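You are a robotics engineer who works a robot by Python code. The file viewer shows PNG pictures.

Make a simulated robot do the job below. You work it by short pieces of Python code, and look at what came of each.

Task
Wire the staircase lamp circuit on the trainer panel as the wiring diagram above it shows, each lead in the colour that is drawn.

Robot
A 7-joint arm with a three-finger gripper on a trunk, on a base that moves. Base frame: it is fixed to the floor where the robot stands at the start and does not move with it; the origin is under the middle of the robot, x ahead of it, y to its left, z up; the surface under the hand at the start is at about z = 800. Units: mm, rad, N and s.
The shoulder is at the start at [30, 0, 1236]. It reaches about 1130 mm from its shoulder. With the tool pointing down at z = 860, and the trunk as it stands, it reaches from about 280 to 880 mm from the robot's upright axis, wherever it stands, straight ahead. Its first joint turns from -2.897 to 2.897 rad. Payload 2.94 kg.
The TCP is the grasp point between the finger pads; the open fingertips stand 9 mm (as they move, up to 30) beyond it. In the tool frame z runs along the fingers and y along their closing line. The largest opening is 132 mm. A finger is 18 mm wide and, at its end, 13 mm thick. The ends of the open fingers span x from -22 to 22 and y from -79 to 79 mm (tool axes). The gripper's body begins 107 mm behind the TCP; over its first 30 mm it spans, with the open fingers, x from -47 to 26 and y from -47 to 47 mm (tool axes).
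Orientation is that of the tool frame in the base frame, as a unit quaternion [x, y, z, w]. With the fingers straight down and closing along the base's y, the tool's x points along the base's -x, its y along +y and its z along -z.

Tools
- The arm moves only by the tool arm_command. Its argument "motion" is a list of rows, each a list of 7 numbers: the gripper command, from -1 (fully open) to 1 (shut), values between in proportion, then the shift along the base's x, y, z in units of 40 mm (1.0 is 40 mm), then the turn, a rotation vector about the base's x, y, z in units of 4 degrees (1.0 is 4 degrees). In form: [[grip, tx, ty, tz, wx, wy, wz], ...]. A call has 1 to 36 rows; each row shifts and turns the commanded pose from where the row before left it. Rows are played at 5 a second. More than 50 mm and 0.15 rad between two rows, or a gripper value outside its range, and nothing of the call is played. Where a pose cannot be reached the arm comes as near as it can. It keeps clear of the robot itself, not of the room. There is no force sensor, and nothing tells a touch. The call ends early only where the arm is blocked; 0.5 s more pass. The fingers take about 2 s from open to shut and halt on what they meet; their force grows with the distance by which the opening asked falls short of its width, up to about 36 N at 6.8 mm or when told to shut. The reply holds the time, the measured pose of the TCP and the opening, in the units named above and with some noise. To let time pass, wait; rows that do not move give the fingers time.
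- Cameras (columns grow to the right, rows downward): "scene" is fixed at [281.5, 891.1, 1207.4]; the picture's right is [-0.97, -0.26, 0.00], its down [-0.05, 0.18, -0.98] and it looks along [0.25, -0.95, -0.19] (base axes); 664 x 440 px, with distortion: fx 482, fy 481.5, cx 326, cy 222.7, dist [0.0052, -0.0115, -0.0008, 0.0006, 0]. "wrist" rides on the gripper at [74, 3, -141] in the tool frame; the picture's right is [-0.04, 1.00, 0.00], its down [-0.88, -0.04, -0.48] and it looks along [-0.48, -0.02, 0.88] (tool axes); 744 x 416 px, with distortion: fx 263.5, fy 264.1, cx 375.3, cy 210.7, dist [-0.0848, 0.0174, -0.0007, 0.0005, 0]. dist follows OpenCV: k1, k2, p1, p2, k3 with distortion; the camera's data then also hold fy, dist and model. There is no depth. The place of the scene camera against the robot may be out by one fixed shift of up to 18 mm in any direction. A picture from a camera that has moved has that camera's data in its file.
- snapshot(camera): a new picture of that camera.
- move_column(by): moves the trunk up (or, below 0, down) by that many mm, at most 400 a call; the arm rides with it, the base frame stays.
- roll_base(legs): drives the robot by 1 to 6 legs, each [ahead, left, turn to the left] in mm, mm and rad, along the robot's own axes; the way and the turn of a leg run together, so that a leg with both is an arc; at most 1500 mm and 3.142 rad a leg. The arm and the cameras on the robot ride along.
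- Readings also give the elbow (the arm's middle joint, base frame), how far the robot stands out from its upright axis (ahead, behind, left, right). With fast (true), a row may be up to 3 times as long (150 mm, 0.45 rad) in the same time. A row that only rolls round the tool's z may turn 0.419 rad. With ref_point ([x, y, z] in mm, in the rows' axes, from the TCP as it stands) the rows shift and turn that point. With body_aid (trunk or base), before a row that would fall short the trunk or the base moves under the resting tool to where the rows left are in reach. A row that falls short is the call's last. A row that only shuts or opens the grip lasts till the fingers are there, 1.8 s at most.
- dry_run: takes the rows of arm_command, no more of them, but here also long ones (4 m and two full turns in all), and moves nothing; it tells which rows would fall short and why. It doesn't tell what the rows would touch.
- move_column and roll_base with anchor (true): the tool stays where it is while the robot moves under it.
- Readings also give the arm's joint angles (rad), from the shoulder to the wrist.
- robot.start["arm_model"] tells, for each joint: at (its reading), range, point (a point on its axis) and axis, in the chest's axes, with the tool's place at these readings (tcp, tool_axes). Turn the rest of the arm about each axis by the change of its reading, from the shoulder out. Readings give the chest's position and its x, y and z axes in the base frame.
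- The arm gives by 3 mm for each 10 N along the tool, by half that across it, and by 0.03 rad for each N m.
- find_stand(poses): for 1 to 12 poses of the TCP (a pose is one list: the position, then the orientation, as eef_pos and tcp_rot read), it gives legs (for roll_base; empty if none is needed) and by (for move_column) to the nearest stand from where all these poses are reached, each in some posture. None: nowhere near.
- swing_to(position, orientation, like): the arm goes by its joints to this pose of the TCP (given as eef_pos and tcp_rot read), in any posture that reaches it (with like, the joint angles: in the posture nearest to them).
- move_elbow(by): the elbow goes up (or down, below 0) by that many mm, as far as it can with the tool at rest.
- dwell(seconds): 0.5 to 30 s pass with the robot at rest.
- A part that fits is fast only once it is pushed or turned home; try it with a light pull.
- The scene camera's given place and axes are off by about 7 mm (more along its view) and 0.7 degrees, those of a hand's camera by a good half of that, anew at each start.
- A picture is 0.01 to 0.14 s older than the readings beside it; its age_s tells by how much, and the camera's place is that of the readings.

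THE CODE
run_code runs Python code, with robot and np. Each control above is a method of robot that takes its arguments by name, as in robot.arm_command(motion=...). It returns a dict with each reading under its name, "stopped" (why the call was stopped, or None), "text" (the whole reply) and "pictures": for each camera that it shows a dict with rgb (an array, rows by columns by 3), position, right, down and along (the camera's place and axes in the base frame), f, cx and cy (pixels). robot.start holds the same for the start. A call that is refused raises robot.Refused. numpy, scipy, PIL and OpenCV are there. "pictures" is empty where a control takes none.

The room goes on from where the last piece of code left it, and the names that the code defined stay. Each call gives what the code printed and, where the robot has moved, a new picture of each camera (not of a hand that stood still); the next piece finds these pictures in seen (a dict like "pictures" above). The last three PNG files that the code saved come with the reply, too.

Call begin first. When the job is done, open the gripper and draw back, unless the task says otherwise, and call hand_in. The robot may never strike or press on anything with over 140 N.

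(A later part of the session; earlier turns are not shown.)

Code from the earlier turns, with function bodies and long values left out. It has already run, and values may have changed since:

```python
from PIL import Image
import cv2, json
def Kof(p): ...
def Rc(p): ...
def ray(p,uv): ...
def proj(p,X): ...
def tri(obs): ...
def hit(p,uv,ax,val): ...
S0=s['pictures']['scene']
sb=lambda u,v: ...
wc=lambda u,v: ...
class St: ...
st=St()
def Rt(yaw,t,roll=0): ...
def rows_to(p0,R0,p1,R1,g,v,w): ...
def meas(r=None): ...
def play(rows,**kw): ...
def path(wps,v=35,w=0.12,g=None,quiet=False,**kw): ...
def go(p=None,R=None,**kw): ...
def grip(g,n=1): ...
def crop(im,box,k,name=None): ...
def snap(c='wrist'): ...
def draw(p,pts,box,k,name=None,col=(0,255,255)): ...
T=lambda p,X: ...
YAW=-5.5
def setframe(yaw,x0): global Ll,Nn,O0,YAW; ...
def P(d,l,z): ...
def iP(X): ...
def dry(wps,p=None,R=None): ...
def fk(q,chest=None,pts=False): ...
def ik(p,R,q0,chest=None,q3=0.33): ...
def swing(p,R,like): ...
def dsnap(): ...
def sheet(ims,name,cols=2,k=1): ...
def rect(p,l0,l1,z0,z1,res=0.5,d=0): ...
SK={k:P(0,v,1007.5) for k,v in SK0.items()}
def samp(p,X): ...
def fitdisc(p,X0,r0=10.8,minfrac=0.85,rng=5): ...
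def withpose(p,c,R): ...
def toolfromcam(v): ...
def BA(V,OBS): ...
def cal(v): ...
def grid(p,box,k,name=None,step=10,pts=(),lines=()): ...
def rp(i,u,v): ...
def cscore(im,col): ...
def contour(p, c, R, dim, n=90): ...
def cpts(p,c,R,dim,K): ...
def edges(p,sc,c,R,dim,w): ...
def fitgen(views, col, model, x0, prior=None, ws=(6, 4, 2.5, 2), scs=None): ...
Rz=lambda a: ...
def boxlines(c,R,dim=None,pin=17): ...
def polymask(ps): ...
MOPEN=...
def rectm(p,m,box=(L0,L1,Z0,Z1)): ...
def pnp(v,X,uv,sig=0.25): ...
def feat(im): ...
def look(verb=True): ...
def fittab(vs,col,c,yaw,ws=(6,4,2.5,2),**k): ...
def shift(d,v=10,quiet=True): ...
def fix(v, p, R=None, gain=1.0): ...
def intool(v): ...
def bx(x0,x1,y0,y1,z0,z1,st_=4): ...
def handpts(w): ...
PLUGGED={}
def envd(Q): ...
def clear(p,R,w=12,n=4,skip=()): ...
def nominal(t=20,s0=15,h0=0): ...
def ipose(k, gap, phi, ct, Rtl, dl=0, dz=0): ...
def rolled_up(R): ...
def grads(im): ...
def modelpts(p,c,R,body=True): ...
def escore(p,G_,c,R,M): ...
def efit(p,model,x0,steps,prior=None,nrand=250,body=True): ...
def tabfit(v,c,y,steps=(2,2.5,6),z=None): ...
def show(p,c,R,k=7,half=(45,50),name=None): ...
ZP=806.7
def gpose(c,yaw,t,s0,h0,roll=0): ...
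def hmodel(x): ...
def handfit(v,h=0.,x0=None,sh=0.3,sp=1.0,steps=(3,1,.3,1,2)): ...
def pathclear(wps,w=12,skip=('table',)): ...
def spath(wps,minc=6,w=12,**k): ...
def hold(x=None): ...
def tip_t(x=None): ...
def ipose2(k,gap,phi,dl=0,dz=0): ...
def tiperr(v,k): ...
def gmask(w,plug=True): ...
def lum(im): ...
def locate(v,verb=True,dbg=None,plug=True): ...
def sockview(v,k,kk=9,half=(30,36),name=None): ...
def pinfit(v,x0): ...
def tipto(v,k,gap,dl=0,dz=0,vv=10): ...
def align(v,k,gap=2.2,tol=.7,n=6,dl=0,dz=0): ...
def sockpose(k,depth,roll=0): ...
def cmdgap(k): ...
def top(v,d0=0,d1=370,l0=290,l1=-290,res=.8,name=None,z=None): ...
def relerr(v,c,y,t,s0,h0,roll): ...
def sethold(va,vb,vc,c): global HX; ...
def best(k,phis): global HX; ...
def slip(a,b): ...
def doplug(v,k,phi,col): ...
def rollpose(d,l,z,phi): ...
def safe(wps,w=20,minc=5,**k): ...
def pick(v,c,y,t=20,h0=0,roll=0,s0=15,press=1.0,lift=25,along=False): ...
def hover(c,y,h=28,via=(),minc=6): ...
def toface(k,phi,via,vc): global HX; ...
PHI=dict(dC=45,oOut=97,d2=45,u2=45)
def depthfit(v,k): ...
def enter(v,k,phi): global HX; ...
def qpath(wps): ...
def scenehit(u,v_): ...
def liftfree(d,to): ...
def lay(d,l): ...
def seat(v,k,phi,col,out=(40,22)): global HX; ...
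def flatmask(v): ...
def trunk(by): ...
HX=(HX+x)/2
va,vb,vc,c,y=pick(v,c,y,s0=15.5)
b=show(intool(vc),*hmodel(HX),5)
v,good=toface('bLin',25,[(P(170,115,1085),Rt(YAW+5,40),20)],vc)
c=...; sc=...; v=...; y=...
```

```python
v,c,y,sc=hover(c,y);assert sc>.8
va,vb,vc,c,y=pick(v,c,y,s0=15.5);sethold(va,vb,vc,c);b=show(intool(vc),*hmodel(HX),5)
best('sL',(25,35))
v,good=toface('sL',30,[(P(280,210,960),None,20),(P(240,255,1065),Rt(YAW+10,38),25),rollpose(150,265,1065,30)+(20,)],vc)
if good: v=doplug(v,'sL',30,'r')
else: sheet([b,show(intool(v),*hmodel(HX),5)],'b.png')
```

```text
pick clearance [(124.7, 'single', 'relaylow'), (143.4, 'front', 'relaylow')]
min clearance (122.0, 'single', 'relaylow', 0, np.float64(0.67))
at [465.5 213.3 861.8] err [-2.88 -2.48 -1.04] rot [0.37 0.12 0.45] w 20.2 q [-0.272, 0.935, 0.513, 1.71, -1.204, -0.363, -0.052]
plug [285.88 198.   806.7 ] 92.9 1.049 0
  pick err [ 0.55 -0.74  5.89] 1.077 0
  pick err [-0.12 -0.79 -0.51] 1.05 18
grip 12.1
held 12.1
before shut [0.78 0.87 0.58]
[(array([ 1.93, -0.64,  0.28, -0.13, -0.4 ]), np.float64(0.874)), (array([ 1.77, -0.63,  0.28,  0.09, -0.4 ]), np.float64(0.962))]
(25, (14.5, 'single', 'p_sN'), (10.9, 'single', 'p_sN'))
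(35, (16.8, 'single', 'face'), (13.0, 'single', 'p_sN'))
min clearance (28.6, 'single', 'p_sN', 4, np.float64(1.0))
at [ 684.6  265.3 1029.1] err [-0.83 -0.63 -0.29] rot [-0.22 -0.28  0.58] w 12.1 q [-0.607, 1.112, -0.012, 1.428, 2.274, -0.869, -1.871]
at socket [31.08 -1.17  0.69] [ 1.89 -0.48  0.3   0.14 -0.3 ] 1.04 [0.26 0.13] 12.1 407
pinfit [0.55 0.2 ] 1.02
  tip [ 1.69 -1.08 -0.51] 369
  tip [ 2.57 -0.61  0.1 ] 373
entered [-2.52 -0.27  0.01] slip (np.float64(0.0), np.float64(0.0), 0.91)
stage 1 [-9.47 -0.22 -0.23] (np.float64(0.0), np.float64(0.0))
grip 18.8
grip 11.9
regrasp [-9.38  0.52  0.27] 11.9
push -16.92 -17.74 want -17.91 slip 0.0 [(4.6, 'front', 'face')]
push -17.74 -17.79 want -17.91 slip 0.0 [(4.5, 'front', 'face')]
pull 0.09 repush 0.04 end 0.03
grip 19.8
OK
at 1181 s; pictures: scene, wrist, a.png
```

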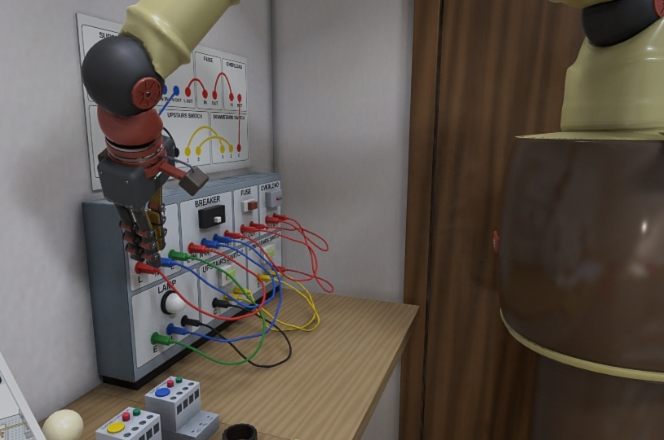

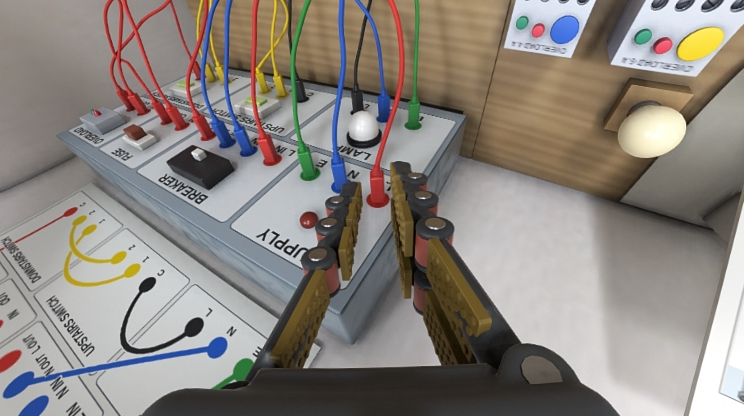

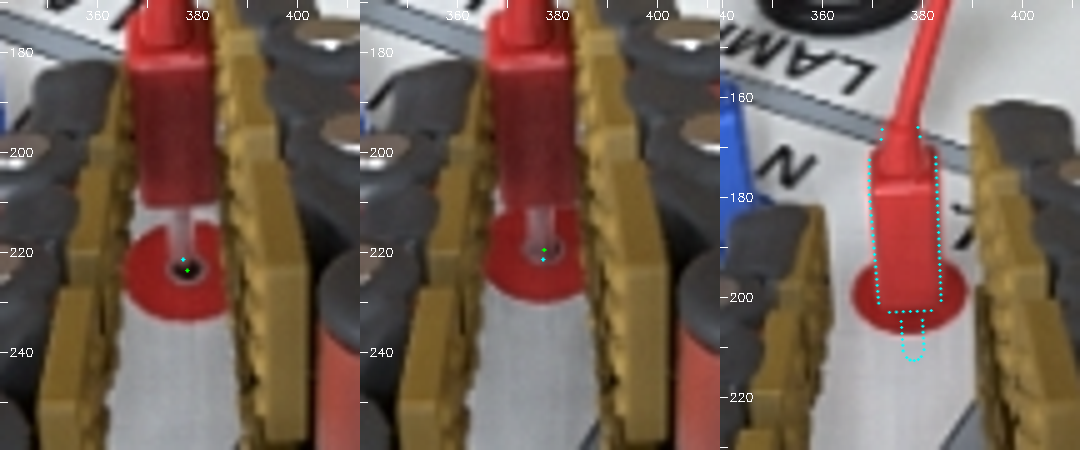

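```python
safe([rollpose(120,270,1110,30)+(15,),(P(140,190,1110),Rt(YAW,36))]);grip(-1)
FV=[]
for d,l,z,yaw,t in [(95,170,1085,0,33),(95,20,1085,0,36),(95,-130,1085,0,36),(270,-130,1000,0,45),(270,30,1000,0,45),(270,190,1000,0,45)]:
    wps=[(P(d,l,z),Rt(YAW+yaw,t),25)]
    if d>200 and iP(st.p)[0]<200: wps=[(P(d,l,1090),Rt(YAW,40),25)]+wps
    m=pathclear(wps,132);assert m[0]>10,m
    path(wps,quiet=True);FV.append(look(False))
up=lambda q:q['rgb'][::-1,::-1]
sheet([up(q) for q in FV],'a.png',2)
def tile(v,k):
    o=show(v,*sockpose(k,18,PHI[k]),4,(30,30)).copy();cv2.putText(o,k,(150,230),0,.7,(255,255,255),2);return o
ims=[]
for k in SK:
    cand=[]
    for v in FV:
        u=proj(v,np.array([SK[k],SK[k]-Nn*35]))
        if (u[:,0]>35).all() and (u[:,0]<710).all() and (u[:,1]>32).all() and (u[:,1]<350).all() and all(MOPEN[int(a[1]),int(a[0])] for a in u): cand.append((np.linalg.norm(u[0]-u[1]),id(v),v))
    ims.append(tile(max(cand)[2],k) if cand else np.zeros((240,240,3),np.uint8))
sheet(ims,'b.png',6)
```

```text
min clearance (33.4, 'front', 'face', 0, np.float64(0.17))
at [ 612.7  203.2 1110.5] err [-0.24 -0.14  0.5 ] rot [-0.2  -0.17  0.15] w 19.8 q [-0.476, 0.452, 0.471, 1.897, 0.976, -0.401, -0.456]
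grip 131.7
at 1202 s; pictures: scene, wrist, a.png, b.png
```

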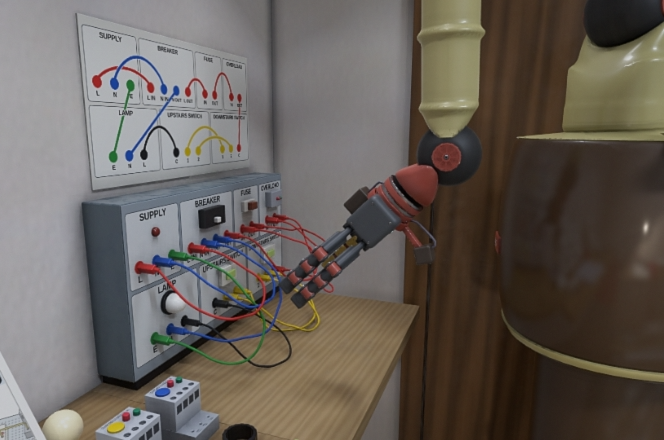

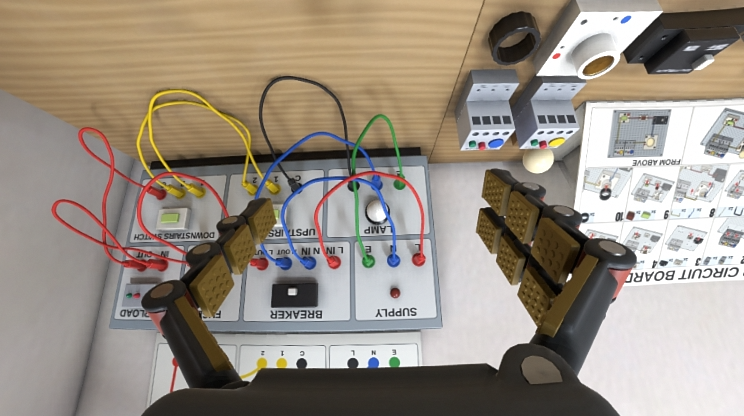

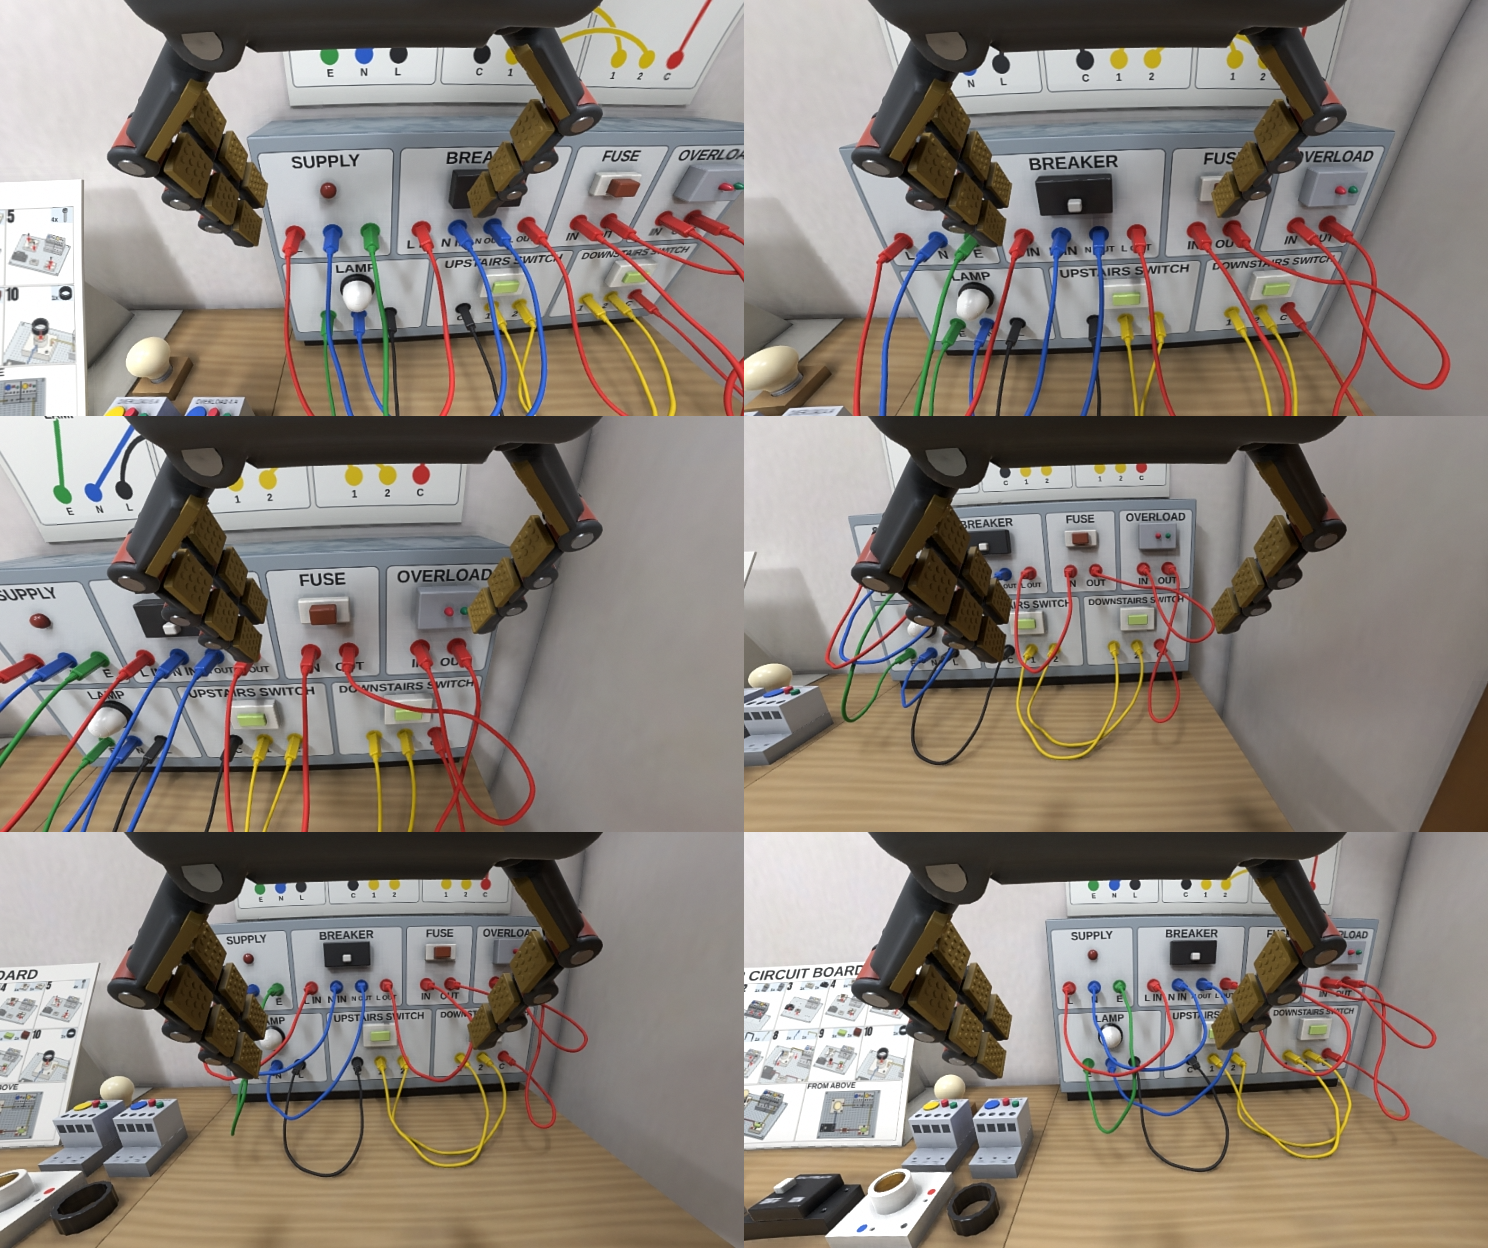

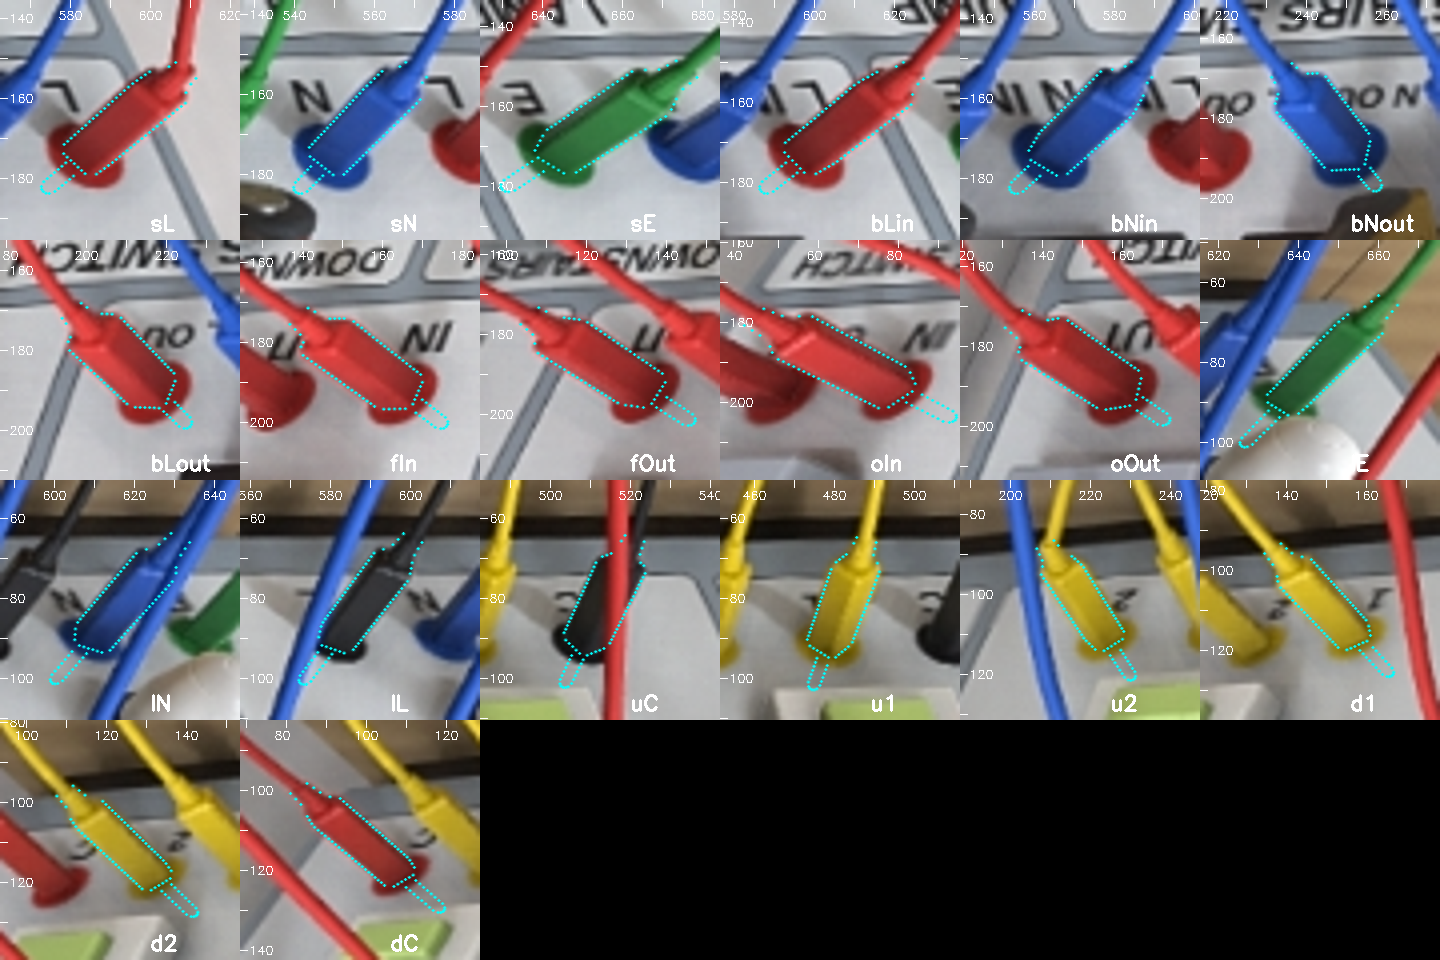

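```python
safe([(P(290,120,1120),Rt(YAW,45),25),(P(270,20,1230),Rt(YAW,62),25)],w=132)
st.r=robot.dwell(seconds=5);v=look(False);sc=snap('scene')
sheet([q['rgb'][170:440,20:430] for q in (S0,sc)],'a.png',2,1.9)
Image.fromarray(up(v)).resize((1488,832),Image.LANCZOS).save('b.png');print(st.r['text'])
```

```text
min clearance (176.2, 'rear', 'relay', 0, np.float64(0.17))
at [ 461.5   47.7 1230.8] err [-4.71  0.15  0.8 ] rot [-0.2  -0.47  0.16] w 131.7 q [-0.349, -0.183, 0.908, 2.358, 0.464, -1.038, -0.031]
clock: 1211.1
eef_pos: [462.0, 47.0, 1231.3]
tcp_rot: [0.041, 0.854, -0.026, 0.518]
grip_width: 131.7
joint angles: [-0.346, -0.185, 0.906, 2.358, 0.461, -1.037, -0.031]
elbow: [159.6, 46.3, 1767.5]
trunk travel left (down, up): [-468.0, 72.0]
robot x, y, heading: [2.7, -0.7, 0.003]
stands out: [488.0, 270.0, 274.0, 270.0]
chest position: [4.2, 2.8, 1404.8]
chest axes: [[1.0, 0.0, -0.0024], [0.0, 1.0, -0.0014], [0.0024, 0.0014, 1.0]]
at 1211 s; pictures: scene, wrist, a.png, b.png
```

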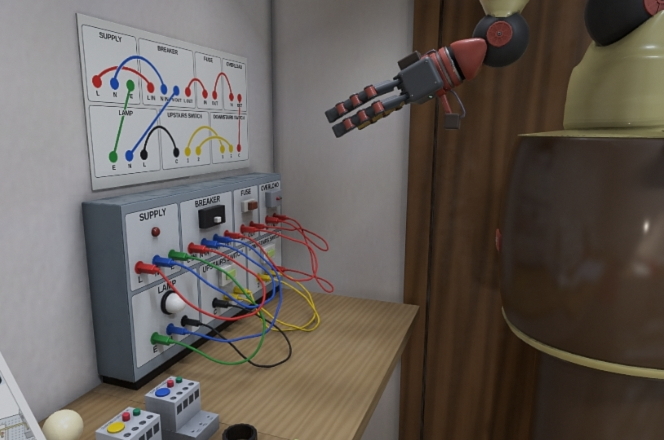

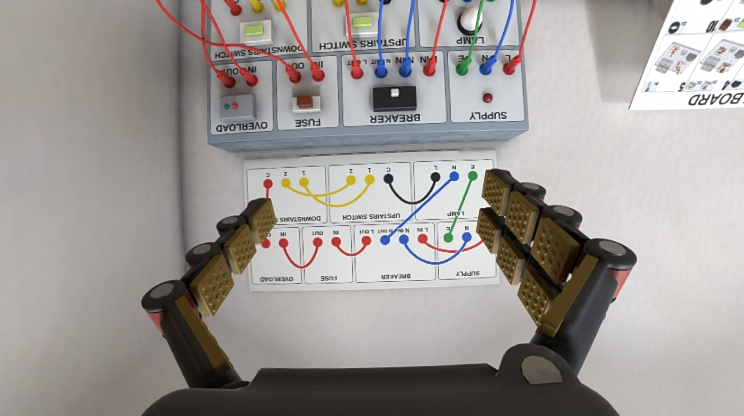

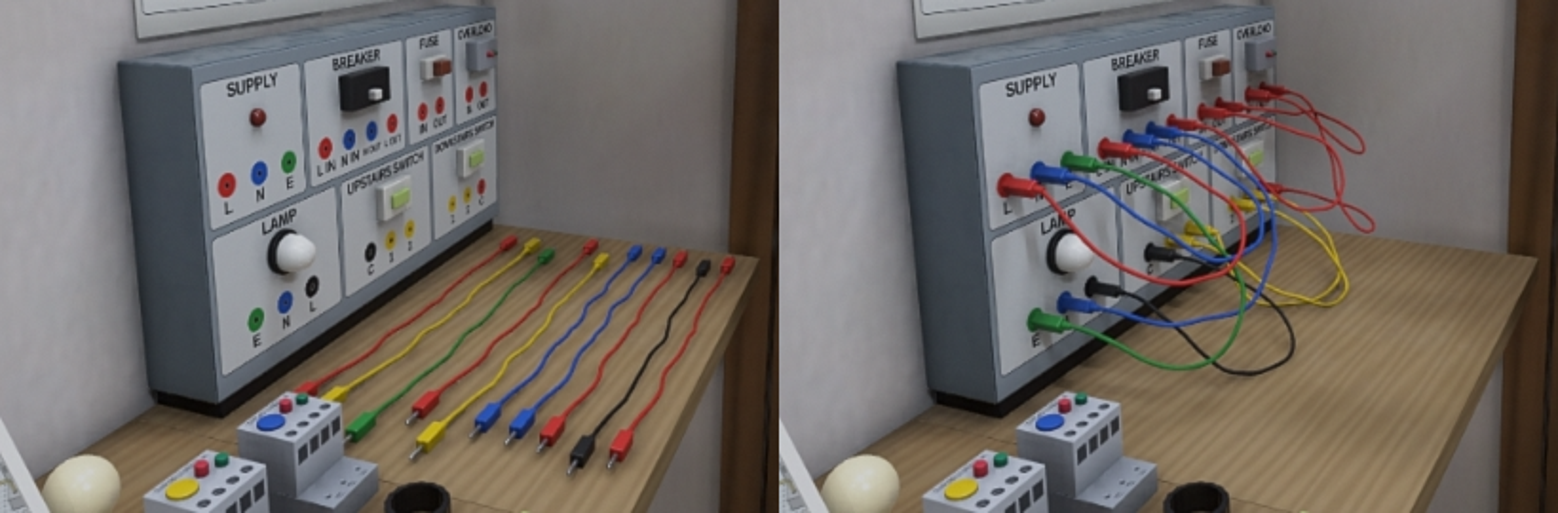

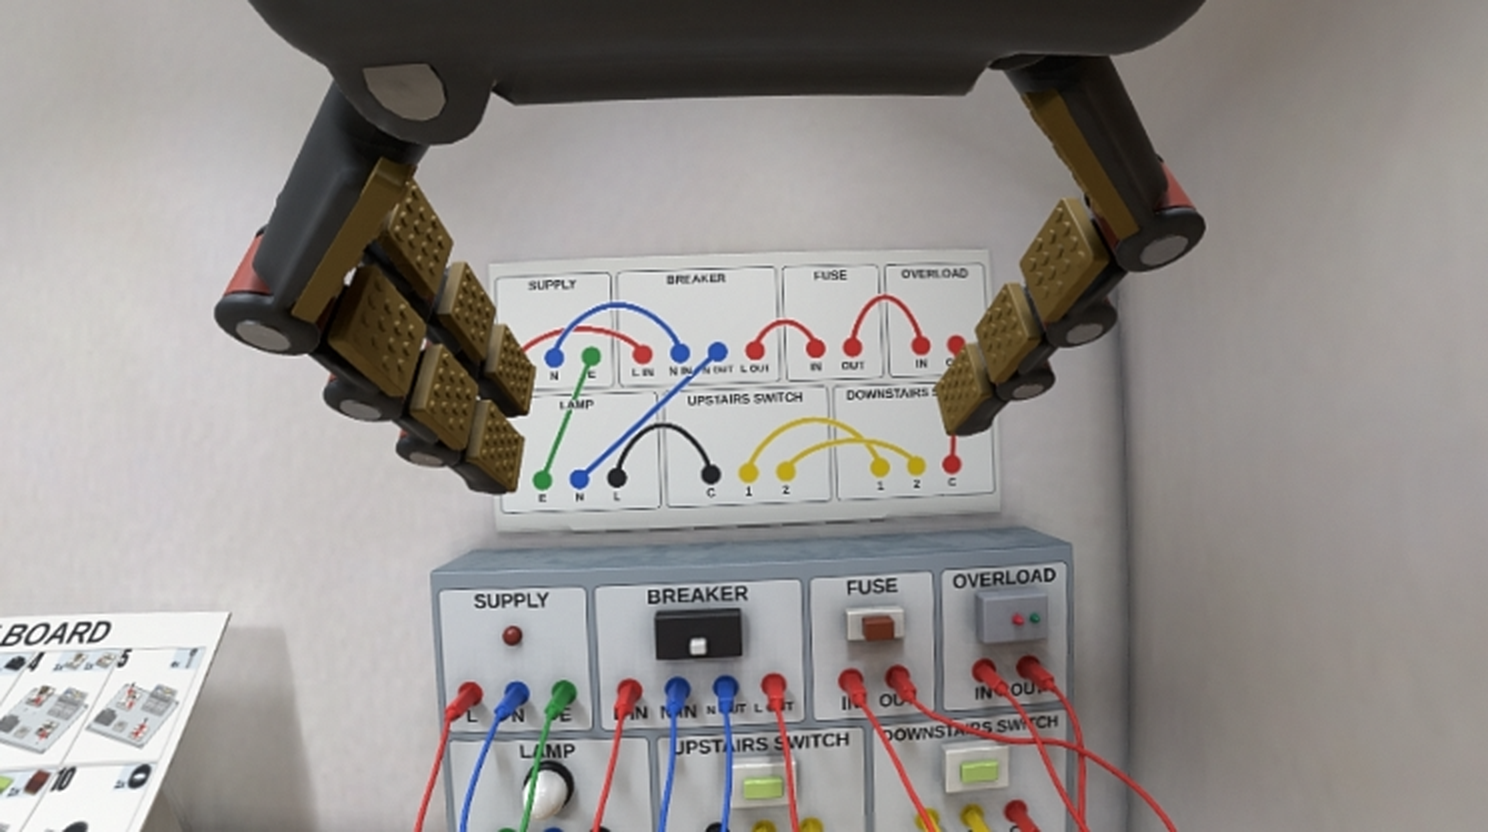

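Request:
hand_in()

```text
Handed in.
```

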